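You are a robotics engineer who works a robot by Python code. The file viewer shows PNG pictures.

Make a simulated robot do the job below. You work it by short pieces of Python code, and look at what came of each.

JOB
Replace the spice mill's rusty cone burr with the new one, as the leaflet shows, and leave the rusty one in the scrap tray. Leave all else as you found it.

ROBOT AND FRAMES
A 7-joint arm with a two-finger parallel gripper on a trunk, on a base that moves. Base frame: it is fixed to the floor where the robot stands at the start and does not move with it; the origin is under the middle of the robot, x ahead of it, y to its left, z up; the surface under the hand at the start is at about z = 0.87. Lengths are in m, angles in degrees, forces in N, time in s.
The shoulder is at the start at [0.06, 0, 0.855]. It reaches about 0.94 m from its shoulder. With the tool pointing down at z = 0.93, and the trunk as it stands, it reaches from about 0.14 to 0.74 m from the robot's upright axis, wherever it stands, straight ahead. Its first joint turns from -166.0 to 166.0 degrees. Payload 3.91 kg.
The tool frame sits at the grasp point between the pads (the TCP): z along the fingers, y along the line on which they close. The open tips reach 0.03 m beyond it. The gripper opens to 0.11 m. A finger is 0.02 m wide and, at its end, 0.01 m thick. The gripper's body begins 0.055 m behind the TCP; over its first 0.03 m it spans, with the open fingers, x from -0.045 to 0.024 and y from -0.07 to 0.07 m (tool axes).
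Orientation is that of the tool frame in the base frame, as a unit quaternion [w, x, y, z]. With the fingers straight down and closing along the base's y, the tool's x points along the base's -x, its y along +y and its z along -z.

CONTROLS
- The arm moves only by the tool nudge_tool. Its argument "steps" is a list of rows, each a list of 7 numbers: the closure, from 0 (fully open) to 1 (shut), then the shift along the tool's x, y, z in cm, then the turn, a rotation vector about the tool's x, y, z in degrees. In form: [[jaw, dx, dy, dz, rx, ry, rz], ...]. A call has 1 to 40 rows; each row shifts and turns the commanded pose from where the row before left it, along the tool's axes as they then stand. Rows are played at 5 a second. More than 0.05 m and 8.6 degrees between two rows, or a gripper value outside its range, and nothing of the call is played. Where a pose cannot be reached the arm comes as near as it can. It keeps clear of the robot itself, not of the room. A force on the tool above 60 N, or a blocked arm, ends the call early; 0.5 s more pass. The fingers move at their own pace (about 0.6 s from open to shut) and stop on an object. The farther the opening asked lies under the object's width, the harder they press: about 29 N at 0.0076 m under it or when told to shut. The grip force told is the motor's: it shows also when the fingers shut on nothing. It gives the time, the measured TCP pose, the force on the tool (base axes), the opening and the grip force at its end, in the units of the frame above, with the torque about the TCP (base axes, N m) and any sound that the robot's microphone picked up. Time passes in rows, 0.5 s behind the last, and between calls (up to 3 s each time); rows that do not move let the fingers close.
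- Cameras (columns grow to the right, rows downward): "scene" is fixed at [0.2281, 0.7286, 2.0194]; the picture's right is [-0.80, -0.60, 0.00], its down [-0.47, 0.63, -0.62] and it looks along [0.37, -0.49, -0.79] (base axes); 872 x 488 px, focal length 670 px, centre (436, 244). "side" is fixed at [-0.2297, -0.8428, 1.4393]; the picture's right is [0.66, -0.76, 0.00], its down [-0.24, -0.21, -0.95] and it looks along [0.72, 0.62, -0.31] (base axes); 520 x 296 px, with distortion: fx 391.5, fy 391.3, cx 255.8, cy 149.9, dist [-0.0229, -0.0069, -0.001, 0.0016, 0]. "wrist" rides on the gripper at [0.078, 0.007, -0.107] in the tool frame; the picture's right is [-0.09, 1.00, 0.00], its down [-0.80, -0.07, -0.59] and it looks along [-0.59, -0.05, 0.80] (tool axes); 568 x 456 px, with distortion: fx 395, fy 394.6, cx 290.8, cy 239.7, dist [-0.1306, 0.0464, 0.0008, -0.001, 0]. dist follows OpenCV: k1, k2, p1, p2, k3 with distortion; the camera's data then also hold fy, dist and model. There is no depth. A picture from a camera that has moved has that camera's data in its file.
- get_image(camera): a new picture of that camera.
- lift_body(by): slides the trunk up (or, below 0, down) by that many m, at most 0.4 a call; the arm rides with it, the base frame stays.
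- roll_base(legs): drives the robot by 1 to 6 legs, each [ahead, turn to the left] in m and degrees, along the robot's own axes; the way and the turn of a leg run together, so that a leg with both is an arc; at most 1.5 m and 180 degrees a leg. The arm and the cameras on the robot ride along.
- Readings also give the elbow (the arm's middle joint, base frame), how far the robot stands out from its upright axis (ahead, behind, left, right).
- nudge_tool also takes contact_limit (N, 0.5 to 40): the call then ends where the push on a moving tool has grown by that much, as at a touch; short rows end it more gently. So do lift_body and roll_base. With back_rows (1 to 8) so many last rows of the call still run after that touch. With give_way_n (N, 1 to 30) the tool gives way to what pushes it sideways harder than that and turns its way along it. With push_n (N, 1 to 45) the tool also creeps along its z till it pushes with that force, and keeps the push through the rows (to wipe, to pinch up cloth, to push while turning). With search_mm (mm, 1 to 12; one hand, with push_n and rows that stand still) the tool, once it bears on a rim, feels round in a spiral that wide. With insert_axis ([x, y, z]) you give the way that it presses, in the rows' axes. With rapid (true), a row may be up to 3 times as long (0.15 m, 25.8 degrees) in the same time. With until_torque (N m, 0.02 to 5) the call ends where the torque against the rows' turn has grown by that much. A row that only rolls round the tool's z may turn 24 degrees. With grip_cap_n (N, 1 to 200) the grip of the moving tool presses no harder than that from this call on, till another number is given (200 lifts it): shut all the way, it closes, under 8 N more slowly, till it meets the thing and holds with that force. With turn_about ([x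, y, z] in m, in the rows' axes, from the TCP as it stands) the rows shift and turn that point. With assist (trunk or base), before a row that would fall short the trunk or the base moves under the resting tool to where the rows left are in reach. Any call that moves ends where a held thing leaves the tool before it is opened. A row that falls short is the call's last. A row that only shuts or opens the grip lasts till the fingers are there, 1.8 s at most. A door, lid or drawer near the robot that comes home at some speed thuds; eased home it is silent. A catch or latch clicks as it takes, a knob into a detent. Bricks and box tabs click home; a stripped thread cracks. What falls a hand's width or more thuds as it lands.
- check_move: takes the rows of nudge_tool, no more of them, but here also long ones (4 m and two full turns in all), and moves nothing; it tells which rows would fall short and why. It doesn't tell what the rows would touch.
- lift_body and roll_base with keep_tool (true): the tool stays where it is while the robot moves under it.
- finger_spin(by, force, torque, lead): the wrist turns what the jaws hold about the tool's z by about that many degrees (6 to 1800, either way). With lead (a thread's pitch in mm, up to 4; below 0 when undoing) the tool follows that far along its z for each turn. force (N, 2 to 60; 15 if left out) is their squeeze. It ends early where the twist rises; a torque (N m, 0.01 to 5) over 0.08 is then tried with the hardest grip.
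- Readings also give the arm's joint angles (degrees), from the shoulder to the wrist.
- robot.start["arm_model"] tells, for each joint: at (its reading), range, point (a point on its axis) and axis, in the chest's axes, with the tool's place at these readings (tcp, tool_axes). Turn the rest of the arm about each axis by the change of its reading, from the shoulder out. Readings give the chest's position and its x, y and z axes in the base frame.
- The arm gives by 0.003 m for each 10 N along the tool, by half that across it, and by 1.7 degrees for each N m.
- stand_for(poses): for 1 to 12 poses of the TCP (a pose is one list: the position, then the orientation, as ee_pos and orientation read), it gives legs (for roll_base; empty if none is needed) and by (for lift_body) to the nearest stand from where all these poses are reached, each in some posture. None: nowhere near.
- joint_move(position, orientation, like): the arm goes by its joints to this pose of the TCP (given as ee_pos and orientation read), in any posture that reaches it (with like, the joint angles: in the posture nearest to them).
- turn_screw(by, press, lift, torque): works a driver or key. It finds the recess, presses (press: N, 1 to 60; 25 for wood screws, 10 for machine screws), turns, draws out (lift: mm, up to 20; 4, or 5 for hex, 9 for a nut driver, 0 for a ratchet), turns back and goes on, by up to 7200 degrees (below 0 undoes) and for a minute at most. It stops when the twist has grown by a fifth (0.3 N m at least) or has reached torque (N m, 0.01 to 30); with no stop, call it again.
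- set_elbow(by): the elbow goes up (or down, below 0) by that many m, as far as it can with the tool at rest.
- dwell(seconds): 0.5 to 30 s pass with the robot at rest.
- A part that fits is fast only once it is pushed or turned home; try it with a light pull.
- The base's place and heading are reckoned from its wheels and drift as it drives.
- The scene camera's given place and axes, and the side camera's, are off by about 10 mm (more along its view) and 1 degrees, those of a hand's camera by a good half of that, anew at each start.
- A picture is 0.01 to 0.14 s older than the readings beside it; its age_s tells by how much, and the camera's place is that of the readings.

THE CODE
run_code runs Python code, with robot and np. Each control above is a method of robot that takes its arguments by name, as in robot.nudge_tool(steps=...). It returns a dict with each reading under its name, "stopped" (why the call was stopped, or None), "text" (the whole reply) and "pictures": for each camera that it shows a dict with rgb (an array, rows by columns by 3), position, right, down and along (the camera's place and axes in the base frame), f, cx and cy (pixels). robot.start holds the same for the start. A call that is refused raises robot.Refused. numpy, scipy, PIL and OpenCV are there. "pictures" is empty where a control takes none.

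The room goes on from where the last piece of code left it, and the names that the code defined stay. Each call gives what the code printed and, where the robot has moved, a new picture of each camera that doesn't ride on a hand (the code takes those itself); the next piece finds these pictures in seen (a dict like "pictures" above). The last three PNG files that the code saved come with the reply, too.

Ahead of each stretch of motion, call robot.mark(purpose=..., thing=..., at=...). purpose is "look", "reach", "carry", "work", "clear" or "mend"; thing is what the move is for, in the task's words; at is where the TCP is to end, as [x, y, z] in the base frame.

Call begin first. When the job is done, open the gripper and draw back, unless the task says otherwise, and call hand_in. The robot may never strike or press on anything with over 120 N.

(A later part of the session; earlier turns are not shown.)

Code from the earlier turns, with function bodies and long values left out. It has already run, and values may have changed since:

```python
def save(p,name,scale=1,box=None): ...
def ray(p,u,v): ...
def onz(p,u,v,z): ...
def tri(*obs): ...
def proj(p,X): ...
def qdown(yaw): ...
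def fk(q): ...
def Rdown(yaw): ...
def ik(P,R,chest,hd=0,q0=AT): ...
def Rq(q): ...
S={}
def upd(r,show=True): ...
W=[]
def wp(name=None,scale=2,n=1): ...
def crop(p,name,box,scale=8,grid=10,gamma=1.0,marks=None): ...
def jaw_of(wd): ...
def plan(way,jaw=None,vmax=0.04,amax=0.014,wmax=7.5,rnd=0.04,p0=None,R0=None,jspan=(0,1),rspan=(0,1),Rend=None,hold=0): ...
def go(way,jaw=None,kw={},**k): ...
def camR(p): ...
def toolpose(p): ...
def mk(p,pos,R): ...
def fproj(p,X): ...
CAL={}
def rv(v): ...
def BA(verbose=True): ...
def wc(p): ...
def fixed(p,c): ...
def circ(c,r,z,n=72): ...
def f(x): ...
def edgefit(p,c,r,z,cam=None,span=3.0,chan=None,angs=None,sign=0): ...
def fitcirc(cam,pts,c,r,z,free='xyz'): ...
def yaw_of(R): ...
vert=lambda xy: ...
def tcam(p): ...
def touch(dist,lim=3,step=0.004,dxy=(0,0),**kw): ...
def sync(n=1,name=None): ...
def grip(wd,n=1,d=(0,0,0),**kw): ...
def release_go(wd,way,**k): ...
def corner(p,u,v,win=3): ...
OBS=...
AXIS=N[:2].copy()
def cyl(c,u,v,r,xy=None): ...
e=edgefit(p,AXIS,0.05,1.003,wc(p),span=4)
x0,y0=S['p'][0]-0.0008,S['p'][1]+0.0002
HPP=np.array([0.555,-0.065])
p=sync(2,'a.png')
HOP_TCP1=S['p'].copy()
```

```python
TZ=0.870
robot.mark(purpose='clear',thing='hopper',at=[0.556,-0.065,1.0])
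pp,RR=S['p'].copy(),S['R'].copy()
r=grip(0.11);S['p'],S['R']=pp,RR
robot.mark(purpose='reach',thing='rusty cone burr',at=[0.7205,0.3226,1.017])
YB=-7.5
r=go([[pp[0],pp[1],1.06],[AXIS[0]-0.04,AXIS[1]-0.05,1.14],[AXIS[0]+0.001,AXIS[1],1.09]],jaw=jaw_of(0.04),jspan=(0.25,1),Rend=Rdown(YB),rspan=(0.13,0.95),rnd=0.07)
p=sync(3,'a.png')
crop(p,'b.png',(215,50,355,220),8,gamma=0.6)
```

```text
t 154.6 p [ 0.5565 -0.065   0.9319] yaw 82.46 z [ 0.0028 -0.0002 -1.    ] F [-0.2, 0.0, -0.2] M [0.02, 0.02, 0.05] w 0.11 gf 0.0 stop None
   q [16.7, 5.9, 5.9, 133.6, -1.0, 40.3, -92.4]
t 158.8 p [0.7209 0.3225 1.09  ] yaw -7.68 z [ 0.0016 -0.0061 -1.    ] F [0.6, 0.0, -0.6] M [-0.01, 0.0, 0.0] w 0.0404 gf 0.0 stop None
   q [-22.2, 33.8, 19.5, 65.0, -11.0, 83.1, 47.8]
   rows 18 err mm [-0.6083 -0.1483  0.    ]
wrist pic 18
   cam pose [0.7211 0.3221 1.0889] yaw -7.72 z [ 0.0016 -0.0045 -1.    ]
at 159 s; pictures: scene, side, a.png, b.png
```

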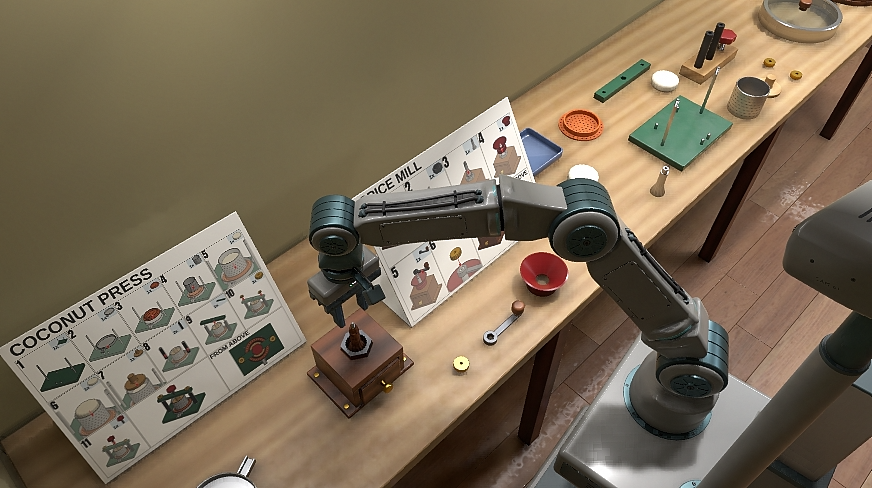

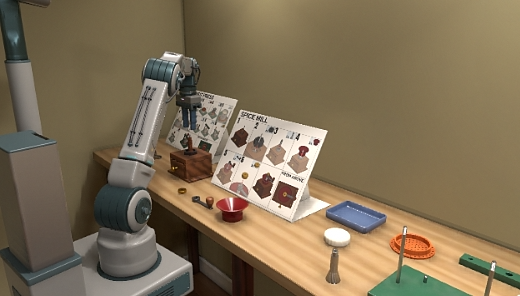

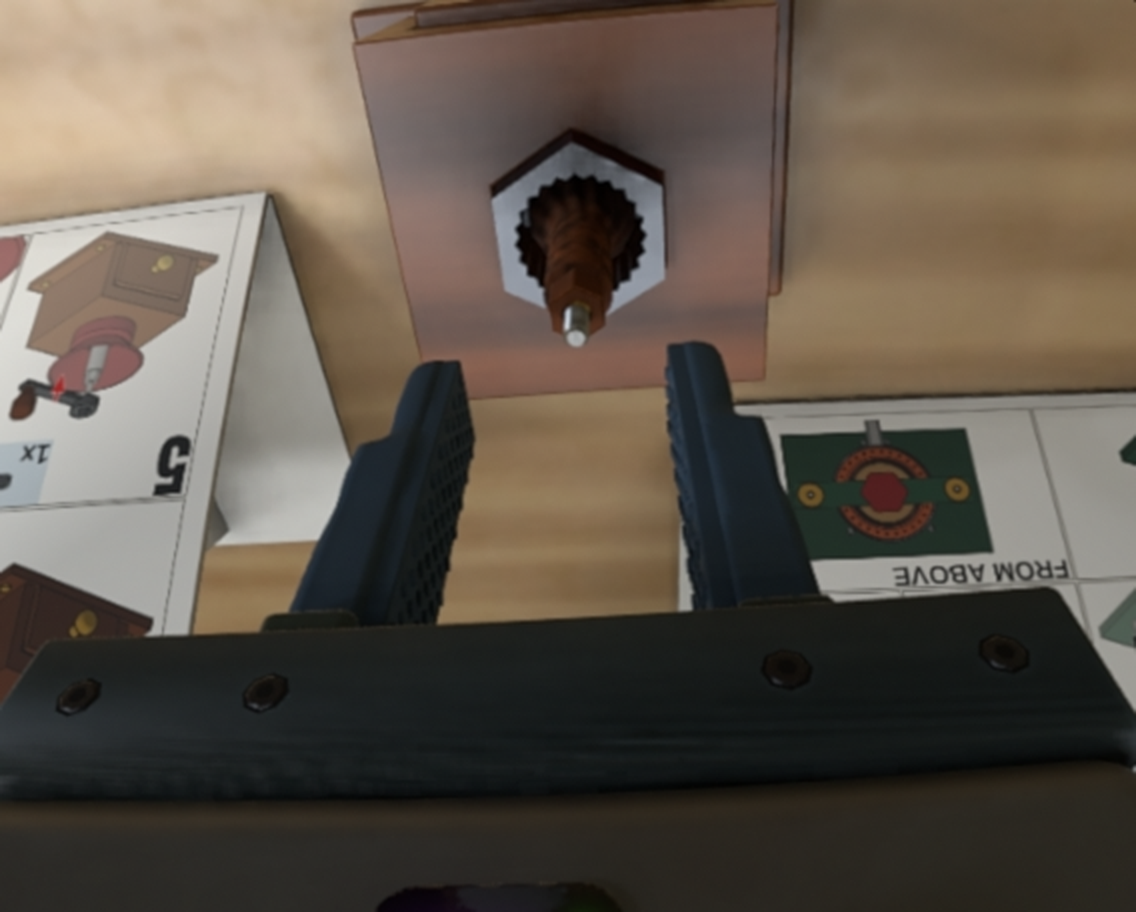

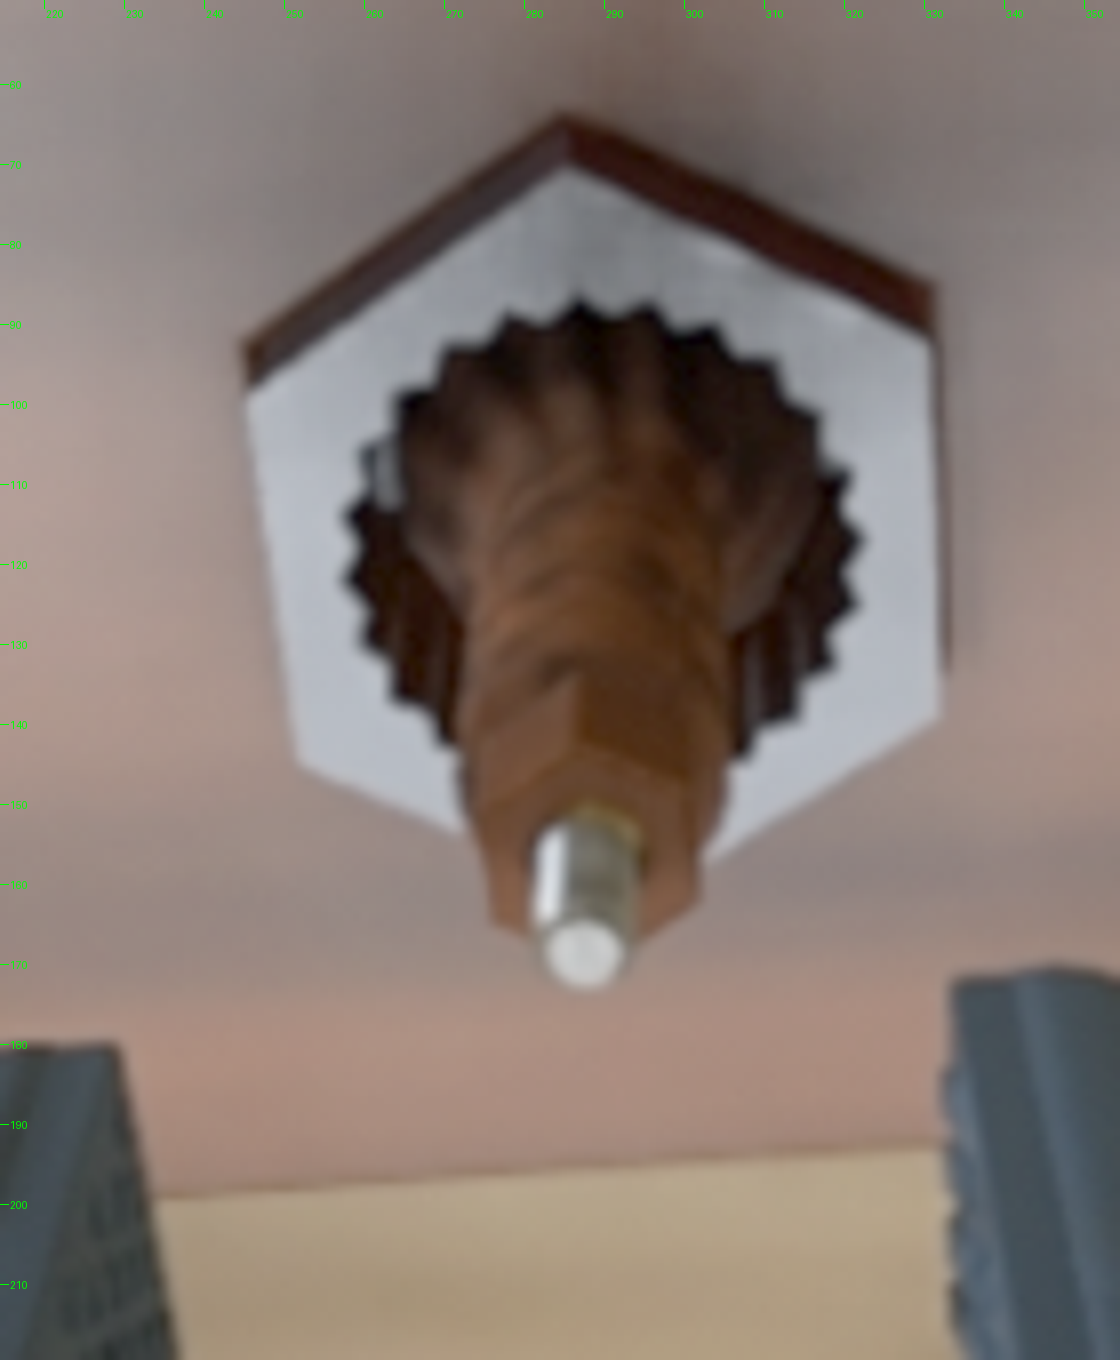

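```python
OBS+=[('stud',9,279.7,171.0,.3),('stud',14,285.9,178.0,.3),('stud',18,287.8,168.7,.3),('stud',15,280.2,271.2,.6),
('A',18,176.2,21.8,.6),('D',18,382.3,189.2,.6),('BL',18,133.0,96.5,.7),('B',18,387.3,1.2,.8),
('C',14,173.3,27.6,.6),('A',14,387.7,7.2,.7),('B',14,381.3,195.3,.6),('D',14,212.5,207.0,.6),
('C',15,131.0,48.6,.6),('A',15,418.0,21.2,.7),('B',15,399.6,252.3,.7)]
BA();N=CAL['P']['nut'];STUD=CAL['P']['stud'].copy()
c=wc(18)
for z in (0.97,0.975):
    H=np.array([onz(c,u,v,z) for u,v in [(285.3,69.8),(331.2,92.5),(332.3,138.8),(251.7,145),(245.3,99.3)]]);print(z,np.linalg.norm(H[:,:2]-STUD[:2],axis=1))
print('burr top',tri((c,288.2,155.6),vert(STUD)))
T=[]
for u,v in [(290,104),(484,178),(372,245),(181,156)]: T.append(onz(CAL['C']['sd'],290+u/5-.5,180+v/5-.5,0.888));print('tray',T[-1])
print(np.mean(T,0))
print(tri((CAL['C']['sd'],290+484/5-.5,180+178/5-.5),(CAL['C']['sc'],520+28/4-.5,512/4-.5)),tri((CAL['C']['sd'],290+372/5-.5,180+245/5-.5),(CAL['C']['sc'],520+170/4-.5,600/4-.5)))
print('white',tri((CAL['C']['sd'],290+236/5-.5,180+270/5-.5),(CAL['C']['sc'],583,175)))
```

```text
cost 34.98414208475617 n 261
wrist [ 3.7432  4.7843 -5.4107] [ 0.079  -0.4549 -0.3016] +- [0.4483 0.2456 0.6976] [0.0973 0.074  0.0802]
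sc [-8.3321 -1.1324  4.0795] [ 0.9021 -0.6654 -0.8383]
sd [-3.2535 13.8645  6.4083] [0.4449 0.5967 0.1312]
finger [-0.5386  1.0257  0.054 ]
pose 0 [-0.0636 -0.1255 -0.0303] [-0.0136  0.0115 -0.0056]
pose 1 [0.2704 0.4354 0.2142] [ 0.0367 -0.0277 -0.0108]
pose 2 [-0.19    0.2309 -0.3895] [0.0483 0.0259 0.0108]
pose 3 [ 0.4163  0.5069 -0.1461] [-0.0087 -0.0268  0.006 ]
pose 4 [ 0.575  -0.2684  0.2052] [-0.0128 -0.0164  0.004 ]
pose 5 [ 0.0541  0.5234 -0.4554] [0.0226 0.0042 0.0018]
pose 7 [-1.5194  0.206   0.1958] [ 0.0138  0.0338 -0.005 ]
pose 9 [-0.5349  0.1072 -0.2261] [0.005  0.0094 0.0066]
pose 14 [ 0.3177 -0.3129  0.1053] [-0.0099 -0.0131  0.0034]
pose 15 [-0.2614 -0.9515  0.0976] [-0.0108  0.0068 -0.0026]
pose 18 [ 0.348  -0.5707  0.3742] [-0.0218 -0.0042 -0.0134]
A [0.6534 0.2722 0.958 ] [0.319  0.2778 0.8061]
B [0.6696 0.3898 0.958 ] [0.2991 0.3378 0.8047]
BL [0.7025 0.1909 0.876 ] [0.3752 0.496  1.202 ]
BR [ 0.6459 -0.2248  0.876 ] [1.1667 1.3389 1.2314]
C [0.7711 0.2561 0.9581] [0.3083 0.3201 0.8003]
D [0.7876 0.3739 0.958 ] [0.3873 0.3695 0.8168]
S1 [0.6665 0.2585 0.8816] [0.6763 0.545  1.6887]
S2 [0.7552 0.2462 0.8816] [0.8886 0.6056 1.6955]
TL [0.8507 0.1703 1.1359] [1.4422 0.7578 1.6492]
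TR [ 0.7934 -0.2441  1.1359] [1.6625 1.9239 1.6556]
btop [ 0.4857 -0.457   0.9504] [2.286  2.8609 2.5202]
nut [0.7204 0.3229 1.0399] [0.3455 0.2464 0.8888]
rod1 [ 0.5434 -0.5894  1.0337] [2.7269 3.1733 2.5788]
rod2 [ 0.519  -0.7632  1.0337] [3.1556 3.7032 2.6532]
stud [0.7206 0.3231 1.0363] [0.2507 0.2798 0.7457]
fing res [-0.2608  0.1564  0.1783  0.046  -0.1476  0.2959 -0.1477 -0.1874 -0.1259
 -0.1743 -0.2292 -0.1491  0.0794 -0.1721  0.1831  0.0206  0.3095  0.0074
  0.2034  0.4202]
0.97 [0.0295 0.0292 0.0287 0.029  0.029 ]
0.975 [0.0306 0.0296 0.0275 0.0274 0.0291]
burr top (array([0.7206, 0.3231, 1.0218]), [0.0, 0.0])
tray [ 0.869  -0.2935  0.888 ]
tray [ 0.8498 -0.4354  0.888 ]
tray [ 0.7282 -0.4198  0.888 ]
tray [ 0.7556 -0.2778  0.888 ]
[ 0.8007 -0.3566  0.888 ]
(array([ 0.841 , -0.4385,  0.8924]), [0.0001, 0.0001]) (array([ 0.726 , -0.4223,  0.8916]), [0.0023, 0.0023])
white (array([ 0.6427, -0.3787,  0.8934]), [0.0009, 0.0009])
at 159 s; pictures: none, as the robot has not moved
```

```python
AXIS=np.array([0.7205,0.3230])
S['p']=toolpose(W[18])[0]+CAL['x'][21+6*10:24+6*10];print(S['p'])
r=go([[AXIS[0]-0.0005,AXIS[1],1.018]],Rend=Rdown(YB),vmax=0.02,amax=0.008)
r=grip(0.0)
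p=sync(3,'a.png');BURR_TCP0=S['p'].copy()
crop(p,'b.png',(215,120,355,300),7,gamma=0.6,marks=fproj(wc(p),STUD))
```

```text
[0.7215 0.3215 1.0893]
t 160.3 p [0.7211 0.3252 1.0182] yaw -7.22 z [-0.0039  0.0022 -1.    ] F [-0.7, -0.7, 0.1] M [-0.02, -0.01, 0.0] w 0.0404 gf 0.1 stop None
   q [-21.9, 35.5, 19.0, 73.7, -11.1, 72.8, 48.1]
   rows 6 err mm [1.1 2.2 0.2]
t 160.9 p [0.7227 0.3241 1.0192] yaw -7.22 z [ 0.0004  0.006  -1.    ] F [1.0, -1.2, 0.8] M [-0.05, 0.01, 0.05] w 0.0171 gf 29.3 stop None
   q [-21.8, 35.2, 18.9, 74.2, -11.2, 72.2, 48.2]
wrist pic 19
   cam pose [0.7223 0.3228 1.0174] yaw -7.25 z [ 0.0007  0.0028 -1.    ]
at 161 s; pictures: scene, side, a.png, b.png
```

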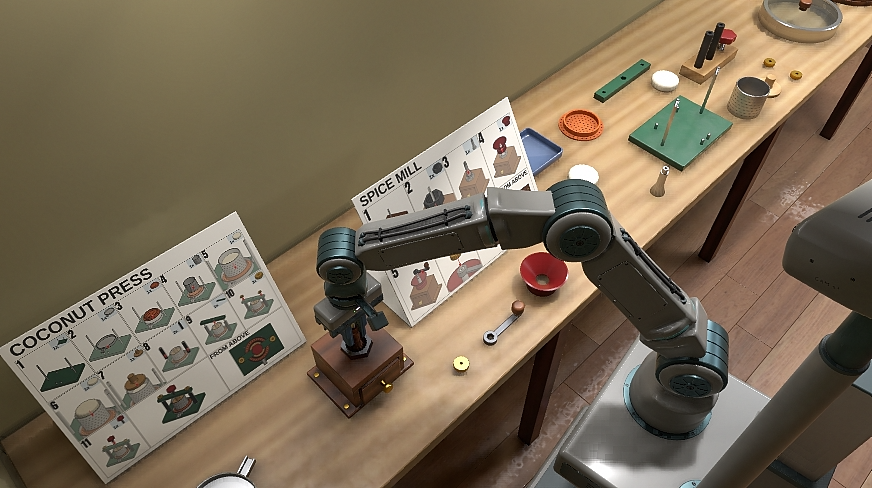

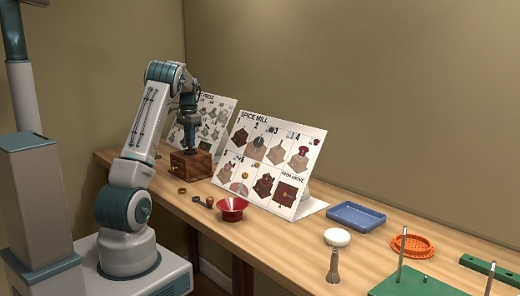

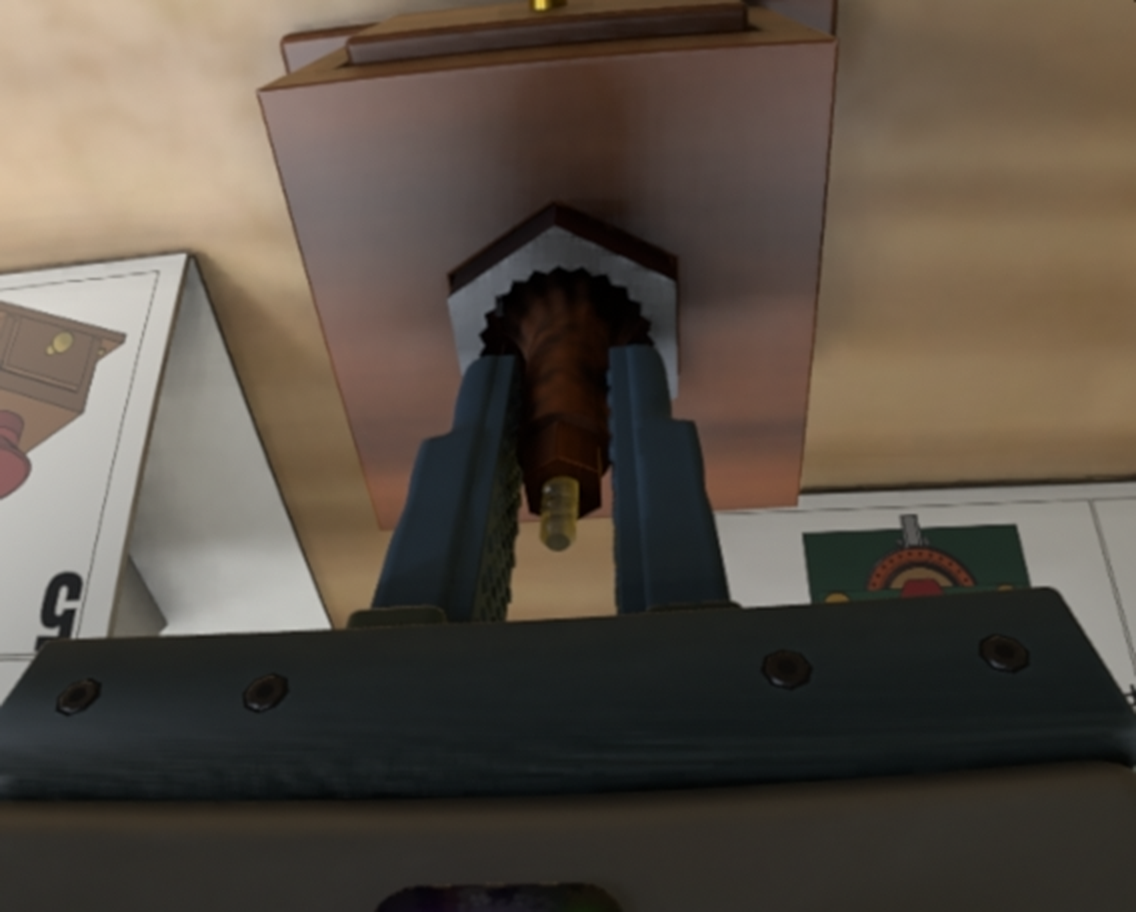

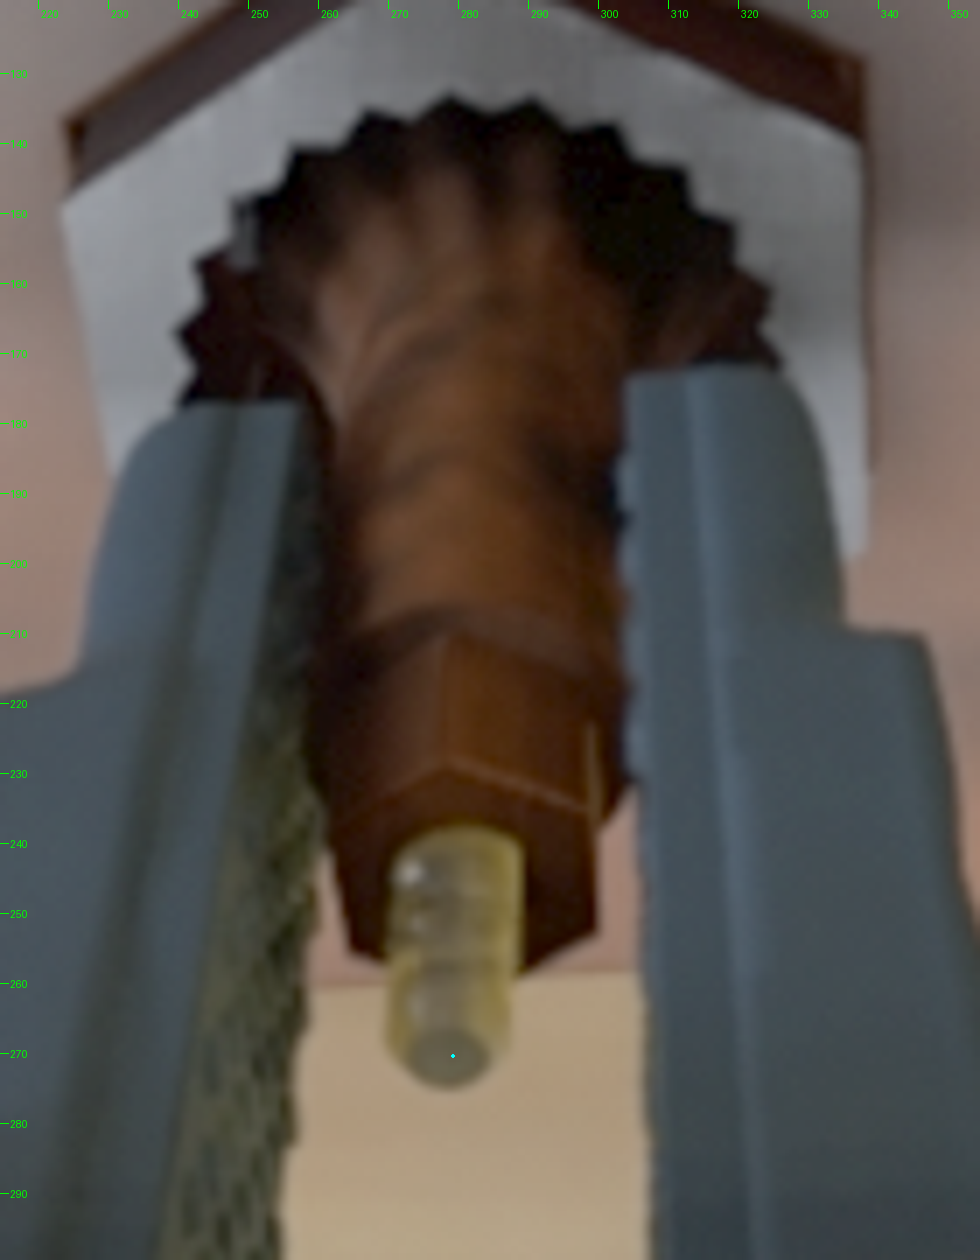

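```python
robot.mark(purpose='carry',thing='rusty cone burr',at=[0.785,-0.365,0.95])
x0,y0=S['p'][:2]
r=go([[x0,y0,1.127]],vmax=0.005,amax=0.004,kw=dict(contact_limit=15))
p=sync(3,'a.png')
crop(p,'b.png',(215,70,355,290),6,gamma=0.6,marks=fproj(wc(p),STUD))
```

```text
t 166.0 p [0.7194 0.3235 1.1285] yaw -7.22 z [ 0.0005  0.008  -1.    ] F [0.1, -1.0, -0.6] M [-0.02, -0.01, -0.03] w 0.0171 gf 28.8 stop None
   q [-23.2, 33.5, 19.0, 59.0, -10.1, 88.7, 46.7]
   rows 23 err mm [-3.0187  0.2352  1.5   ]
wrist pic 20
   cam pose [0.7205 0.3232 1.1273] yaw -7.14 z [ 0.0008  0.0064 -1.    ]
at 166 s; pictures: scene, side, a.png, b.png
```

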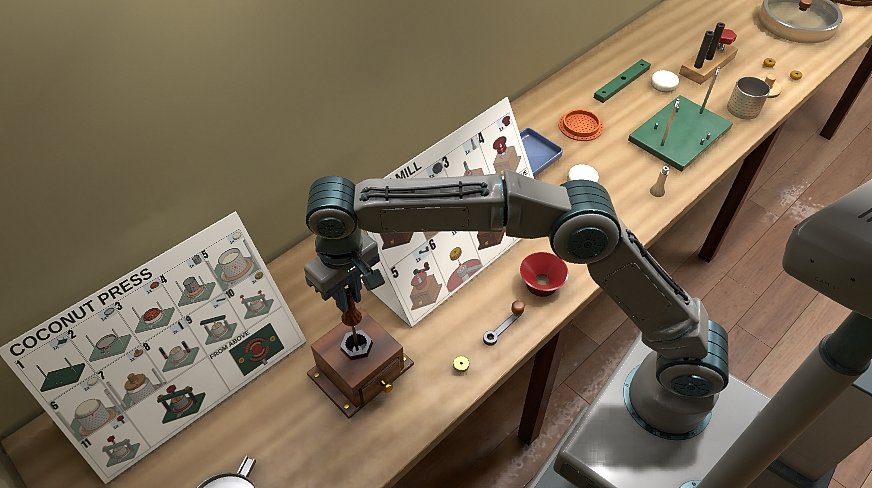

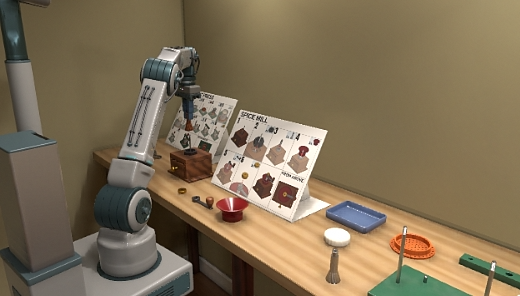

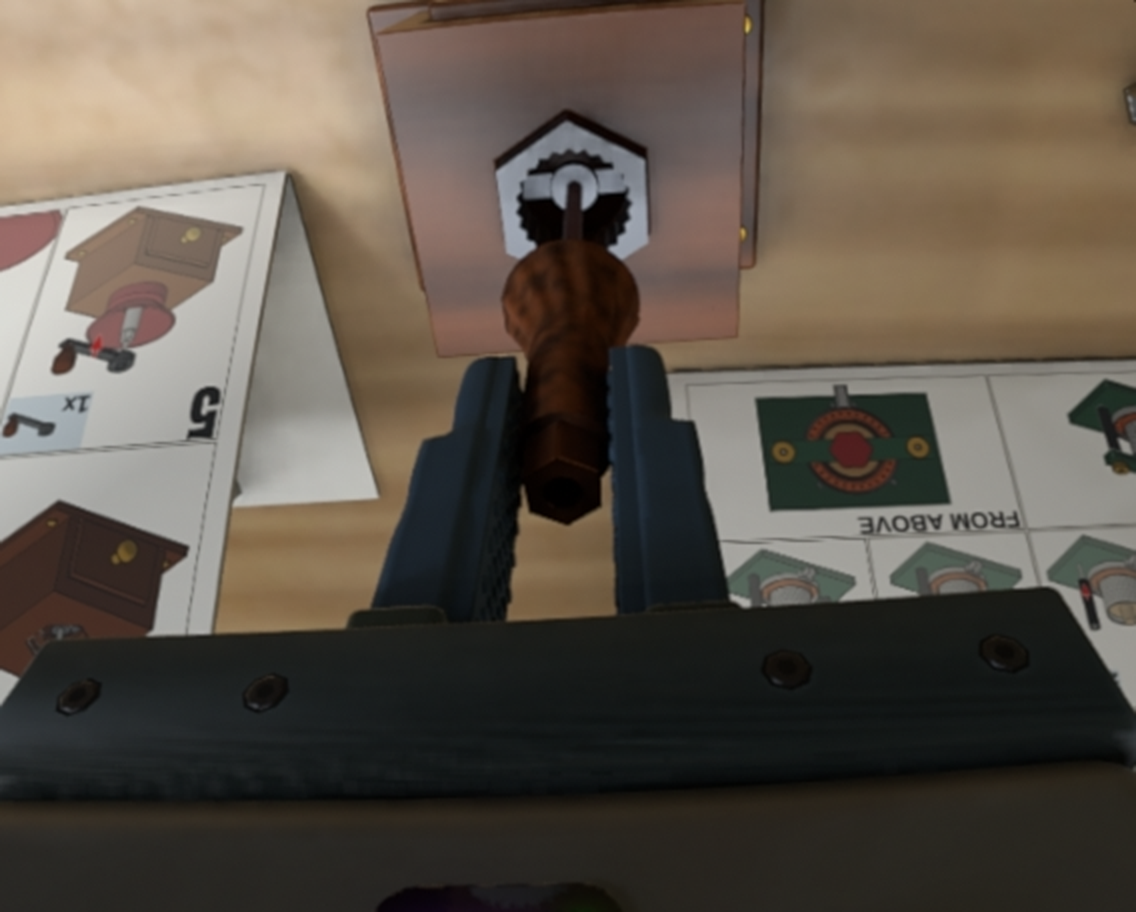

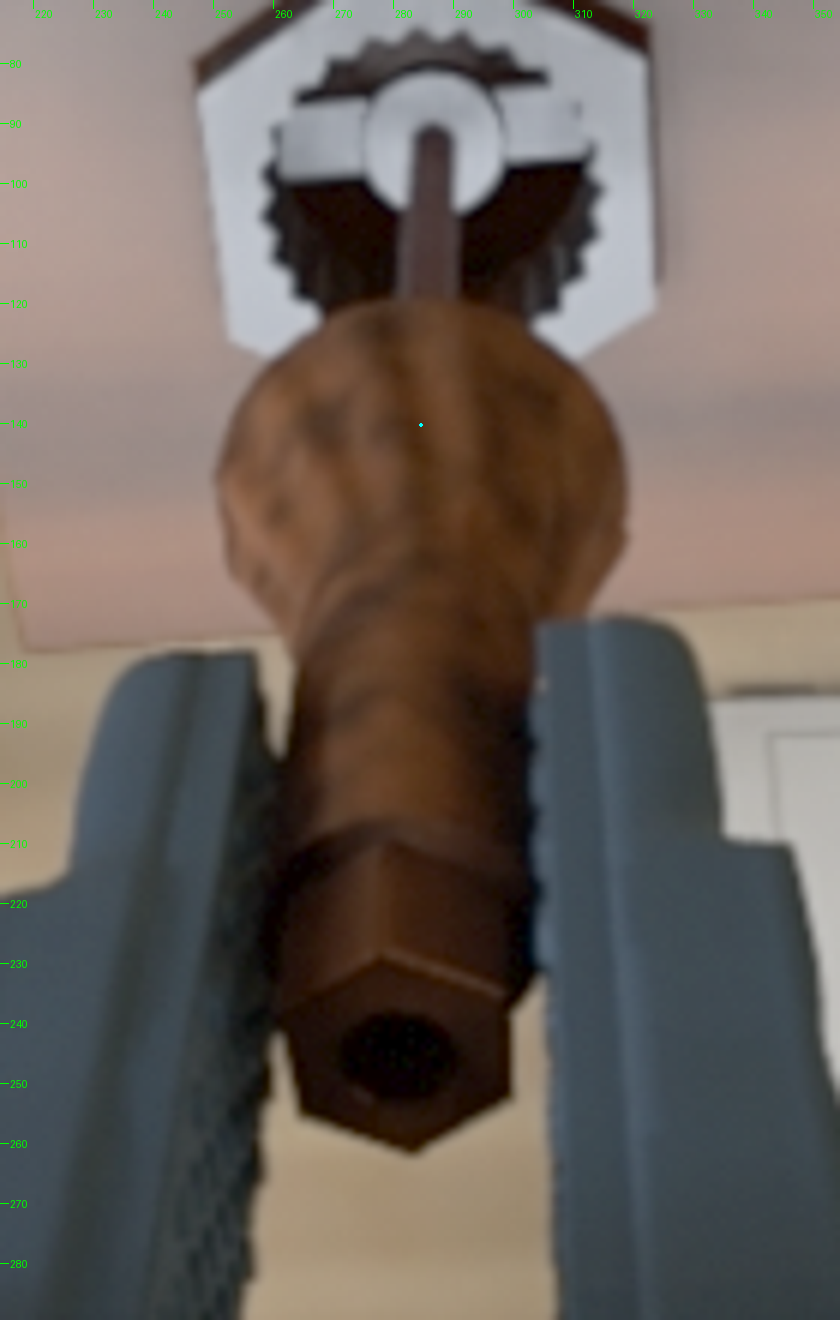

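```python
TRP=np.array([0.786,-0.372])
way=[[0.64,0.15,1.14],[0.625,-0.33,1.12],[TRP[0],TRP[1],1.07],[TRP[0],TRP[1],0.966]]
rows=plan(way,Rend=Rdown(-15),rnd=0.11,vmax=0.042,amax=0.01);print(len(rows),robot.check_move(steps=rows)['text'])
r=go(way,Rend=Rdown(-15),rnd=0.11,vmax=0.042,amax=0.01)
p=sync(2,'a.png')
```

```text
26 every row is in reach
t 171.7 p [ 0.7832 -0.3747  0.9672] yaw -14.93 z [ 0.0017 -0.0022 -1.    ] F [-0.1, -0.4, -1.4] M [0.02, -0.01, -0.03] w 0.0171 gf 28.9 stop None
   q [30.7, 50.8, -7.4, 52.5, 5.8, 76.9, -21.7]
   rows 26 err mm [-2.8 -2.7  1.2]
wrist pic 21
   cam pose [ 0.7816 -0.3756  0.9682] yaw -15.00 z [ 0.0004 -0.0043 -1.    ]
at 172 s; pictures: scene, side, a.png
```

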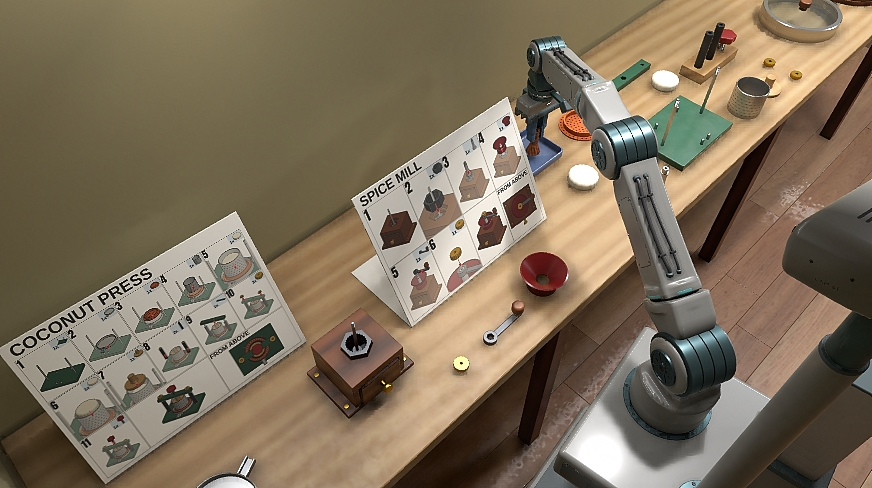

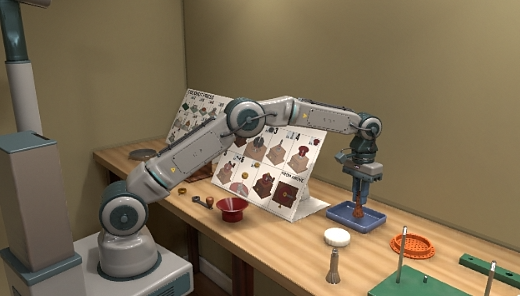

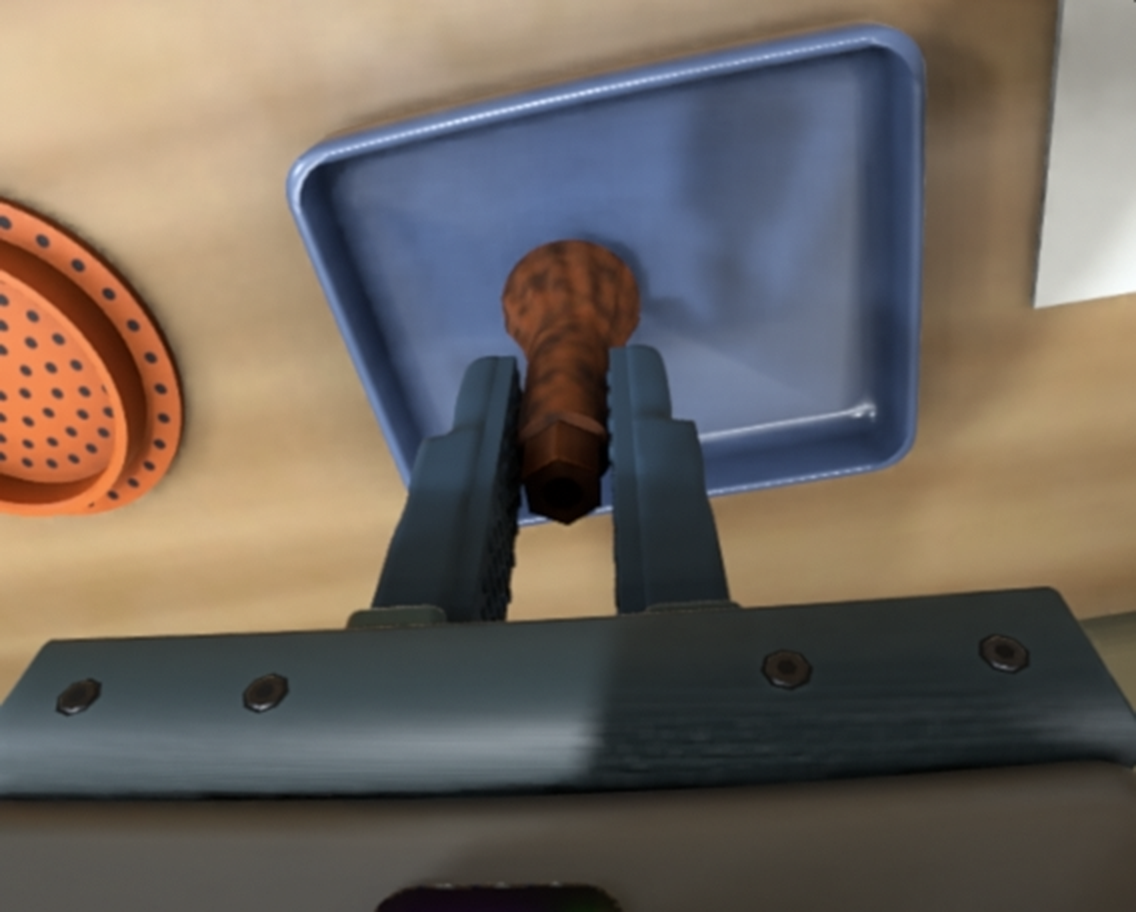

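```python
r=touch(0.026,3,0.003)
print('touch z',S['p'])
assert r['stopped']
robot.mark(purpose='clear',thing='rusty cone burr',at=[0.782,-0.375,1.01])
r=grip(0.04)
p=sync(1,'b.png')
NB=CAL['P']['btop'].copy()
robot.mark(purpose='reach',thing='new cone burr',at=[float(NB[0]),float(NB[1]),0.946])
r=go([[S['p'][0],S['p'][1],1.05],[NB[0]+0.03,NB[1]+0.008,1.055],[NB[0],NB[1],1.01]],Rend=Rdown(-15),rnd=0.05,amax=0.01)
p=sync(3,'a.png')
crop(p,'c.png',(225,70,345,220),9,gamma=0.8,marks=fproj(wc(p),NB))
```

```text
t 174.0 p [ 0.7829 -0.3723  0.947 ] yaw -15.40 z [-0.0003 -0.002  -1.    ] F [-1.0, 0.3, 1.0] M [0.03, 0.01, 0.01] w 0.0171 gf 29.6 stop stopped in row 9: the force on the tool changed by as much as was asked; the commanded pose now lies on the row's line, as far along as the tool got
   q [30.6, 51.3, -7.4, 55.0, 5.9, 74.0, -21.4]
["joints allow a turn about the tool's z of: [210.0, -170.0]", "stopped in row 9: the force on the tool changed by as much as was asked; the commanded pose now lies on the row's line, as far along as the tool got"]
touch z [ 0.7829 -0.3723  0.947 ]
t 174.6 p [ 0.783  -0.3724  0.9468] yaw -15.40 z [-0.0003 -0.002  -1.    ] F [0.1, 0.0, -0.3] M [-0.02, 0.0, 0.02] w 0.0405 gf 0.1 stop None
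   q [30.6, 51.3, -7.4, 55.0, 5.9, 74.0, -21.4]
wrist pic 22
   cam pose [ 0.7826 -0.3732  0.9483] yaw -15.38 z [-0.0019 -0.0026 -1.    ]
t 178.0 p [ 0.4851 -0.4576  1.0106] yaw -14.82 z [ 0.  0. -1.] F [0.6, 0.5, 0.1] M [-0.01, 0.02, -0.03] w 0.0405 gf 0.0 stop None
   q [52.1, 24.8, -11.8, 91.5, 5.6, 64.2, -50.3]
   rows 15 err mm [-0.6332 -0.5751  0.6   ]
wrist pic 23
   cam pose [ 0.4853 -0.459   1.0095] yaw -14.91 z [ 0.0021 -0.0011 -1.    ]
at 178 s; pictures: scene, side, b.png, a.png, c.png
```

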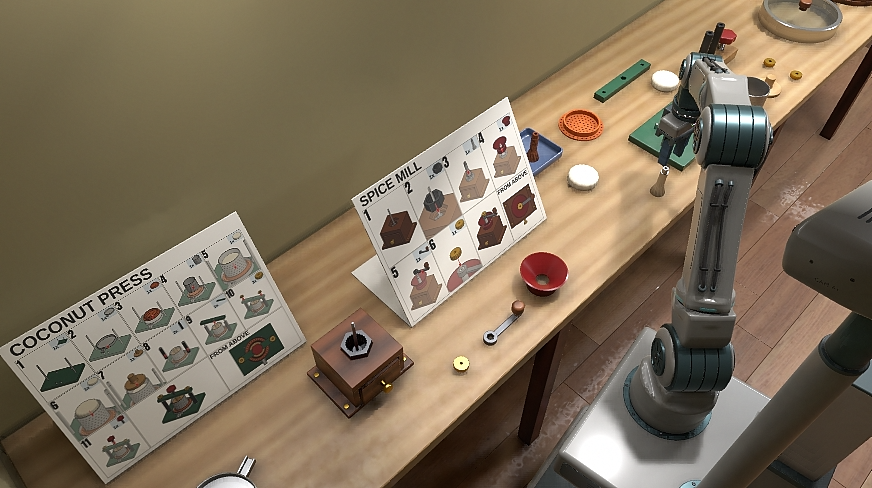

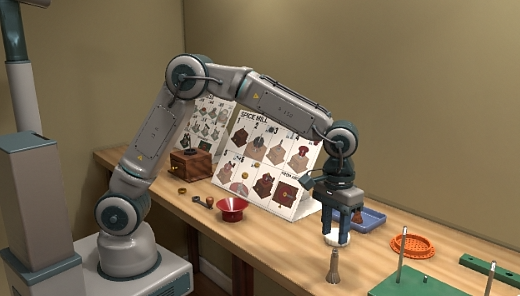

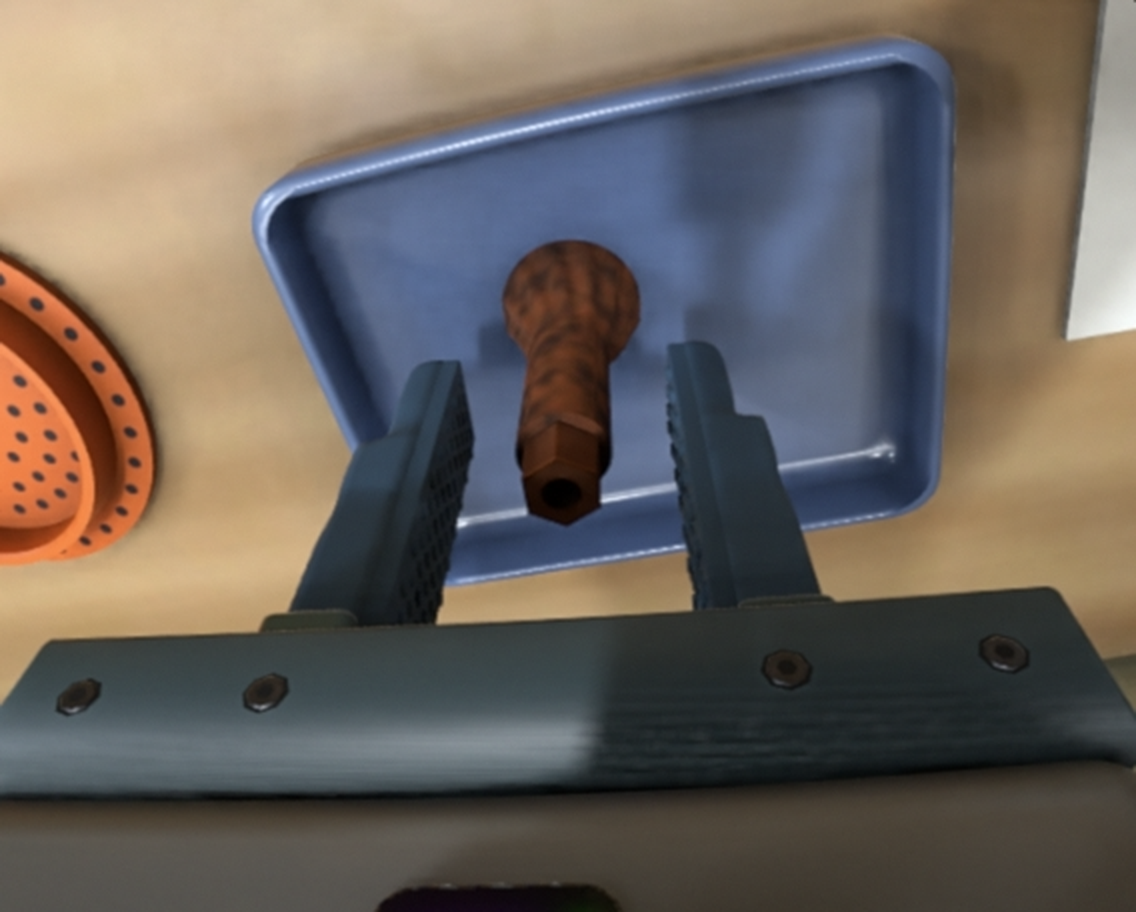

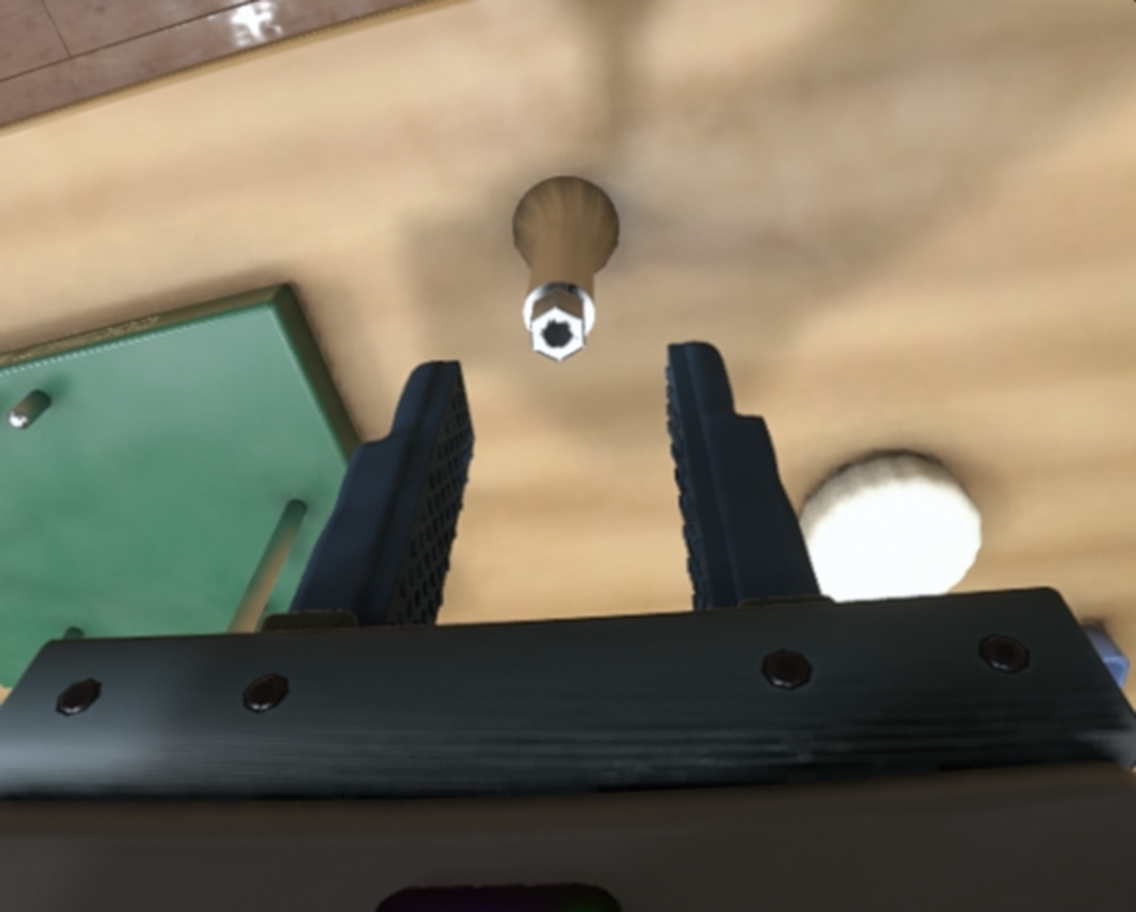

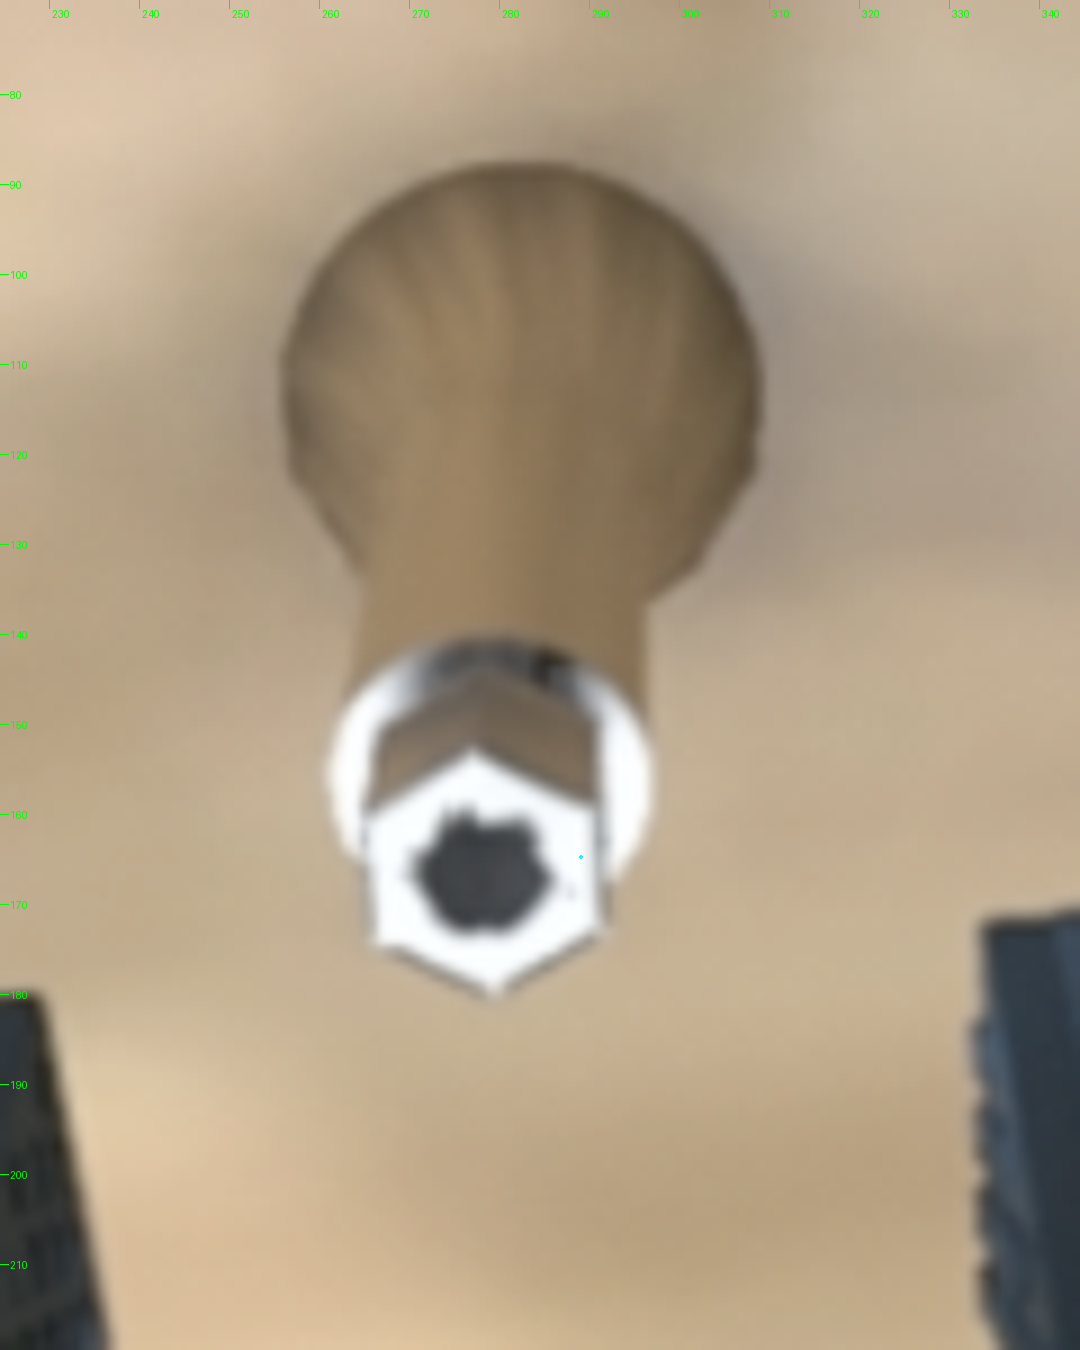

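```python
p=W[23];c=wc(p)
hx=[(277.0,152.8),(290.6,159.4),(291.6,172.8),(279.3,180.2),(266.1,174.2),(265.3,160.2)]
for z in (0.946,0.948,0.95):
    H=np.array([onz(c,u,v,z) for u,v in hx]);m=H.mean(0);d=H-m
    print(z,m,np.linalg.norm(d,axis=1).mean(),(np.degrees(np.arctan2(d[:,1],d[:,0]))+30)%60-30)
b0=onz(c,282.4,113.5,0.87);yw=-15
e=edgefit(p,b0,0.0172,0.87,c,angs=np.arange(95,266,5)+yw);print(fitcirc(c,e,b0,0.0172,0.87,'xyr'))
# rusty burr in the hand, tool frame
def tfit(i,z):
    ct=tcam(W[i]);o,d=ray(ct,285.5,152);b=o+d*(z-o[2])/d[2]
    e=edgefit(W[i],b,0.0172,z,ct,angs=np.arange(-80,81,5));return fitcirc(ct,e,b,0.0172,z,'xyr')
for z in (0.074,0.076): print(tfit(20,z),tfit(22,z))
ct=tcam(W[20]);hx0=[(278.0,229.0),(299.3,235.8),(300.0,252.6),(283.2,262.0),(264.3,255.5),(261.5,238.5)]
for z in (-0.004,-0.005):
    H=np.array([onz(ct,u,v,z) for u,v in hx0]);m=H.mean(0);d=H-m
    print(z,m,np.linalg.norm(d,axis=1).mean(),(np.degrees(np.arctan2(d[:,1],d[:,0]))+30)%60-30)
```

```text
0.946 [ 0.4869 -0.4631  0.946 ] 0.007304004060940303 [-16.1506 -16.7464 -16.8054 -17.2512 -16.223  -19.1776]
0.948 [ 0.4861 -0.4627  0.948 ] 0.007220862261782805 [-16.1506 -16.7464 -16.8054 -17.2512 -16.223  -19.1776]
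0.95 [ 0.4852 -0.4623  0.95  ] 0.007137720462625316 [-16.1506 -16.7464 -16.8054 -17.2512 -16.223  -19.1776]
({'x': 0.48631, 'y': -0.46285, 'z': 0.87, 'r': 0.0174}, 0.03905133312860978)
({'x': 0.00013, 'y': -0.00016, 'z': 0.074, 'r': 0.01742}, 0.08338287110757833) ({'x': -8e-05, 'y': -3e-05, 'z': 0.074, 'r': 0.01754}, 0.027257486114016377)
({'x': -0.00076, 'y': -0.0003, 'z': 0.076, 'r': 0.01761}, 0.07713881356668367) ({'x': -0.00096, 'y': -0.00016, 'z': 0.076, 'r': 0.01773}, 0.03249043600170656)
-0.004 [-0.0001  0.0001 -0.004 ] 0.007307795403048983 [-2.257   0.4692 -0.9002 -0.1135 -0.8436  0.1855]
-0.005 [ 0.0007  0.0002 -0.005 ] 0.007240386995518954 [-2.257   0.4692 -0.9002 -0.1135 -0.8436  0.1855]
at 178 s; pictures: none, as the robot has not moved
```

```python
S['p']=toolpose(W[23])[0]
r=go([[0.4862-0.0005,-0.4628,0.9435]],Rend=Rdown(-17),vmax=0.02,amax=0.008)
r=grip(0.0)
p=sync(3,'a.png');NB_TCP=S['p'].copy()
crop(p,'b.png',(225,100,345,280),7,gamma=0.8)
print(tfit(len(W)-1,0.074))
```

```text
t 179.7 p [ 0.4857 -0.4616  0.9441] yaw -16.91 z [ 0.002  -0.0003 -1.    ] F [-0.7, 0.5, 0.7] M [0.0, 0.04, 0.0] w 0.0405 gf 0.1 stop None
   q [52.4, 29.4, -11.6, 95.8, 7.0, 55.4, -49.5]
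   rows 6 err mm [0.  1.2 0.6]
t 180.2 p [ 0.4855 -0.4613  0.944 ] yaw -16.91 z [ 0.002  -0.0003 -1.    ] F [-0.8, -0.2, 0.4] M [-0.01, 0.06, -0.03] w 0.0163 gf 29.5 stop None
   q [52.3, 29.4, -11.6, 95.9, 7.0, 55.4, -49.5]
wrist pic 24
   cam pose [ 0.487  -0.4622  0.9436] yaw -16.81 z [ 0.0013 -0.0007 -1.    ]
({'x': -0.00087, 'y': 0.00018, 'z': 0.074, 'r': 0.01751}, 0.05102826631007626)
at 180 s; pictures: scene, side, a.png, b.png
```

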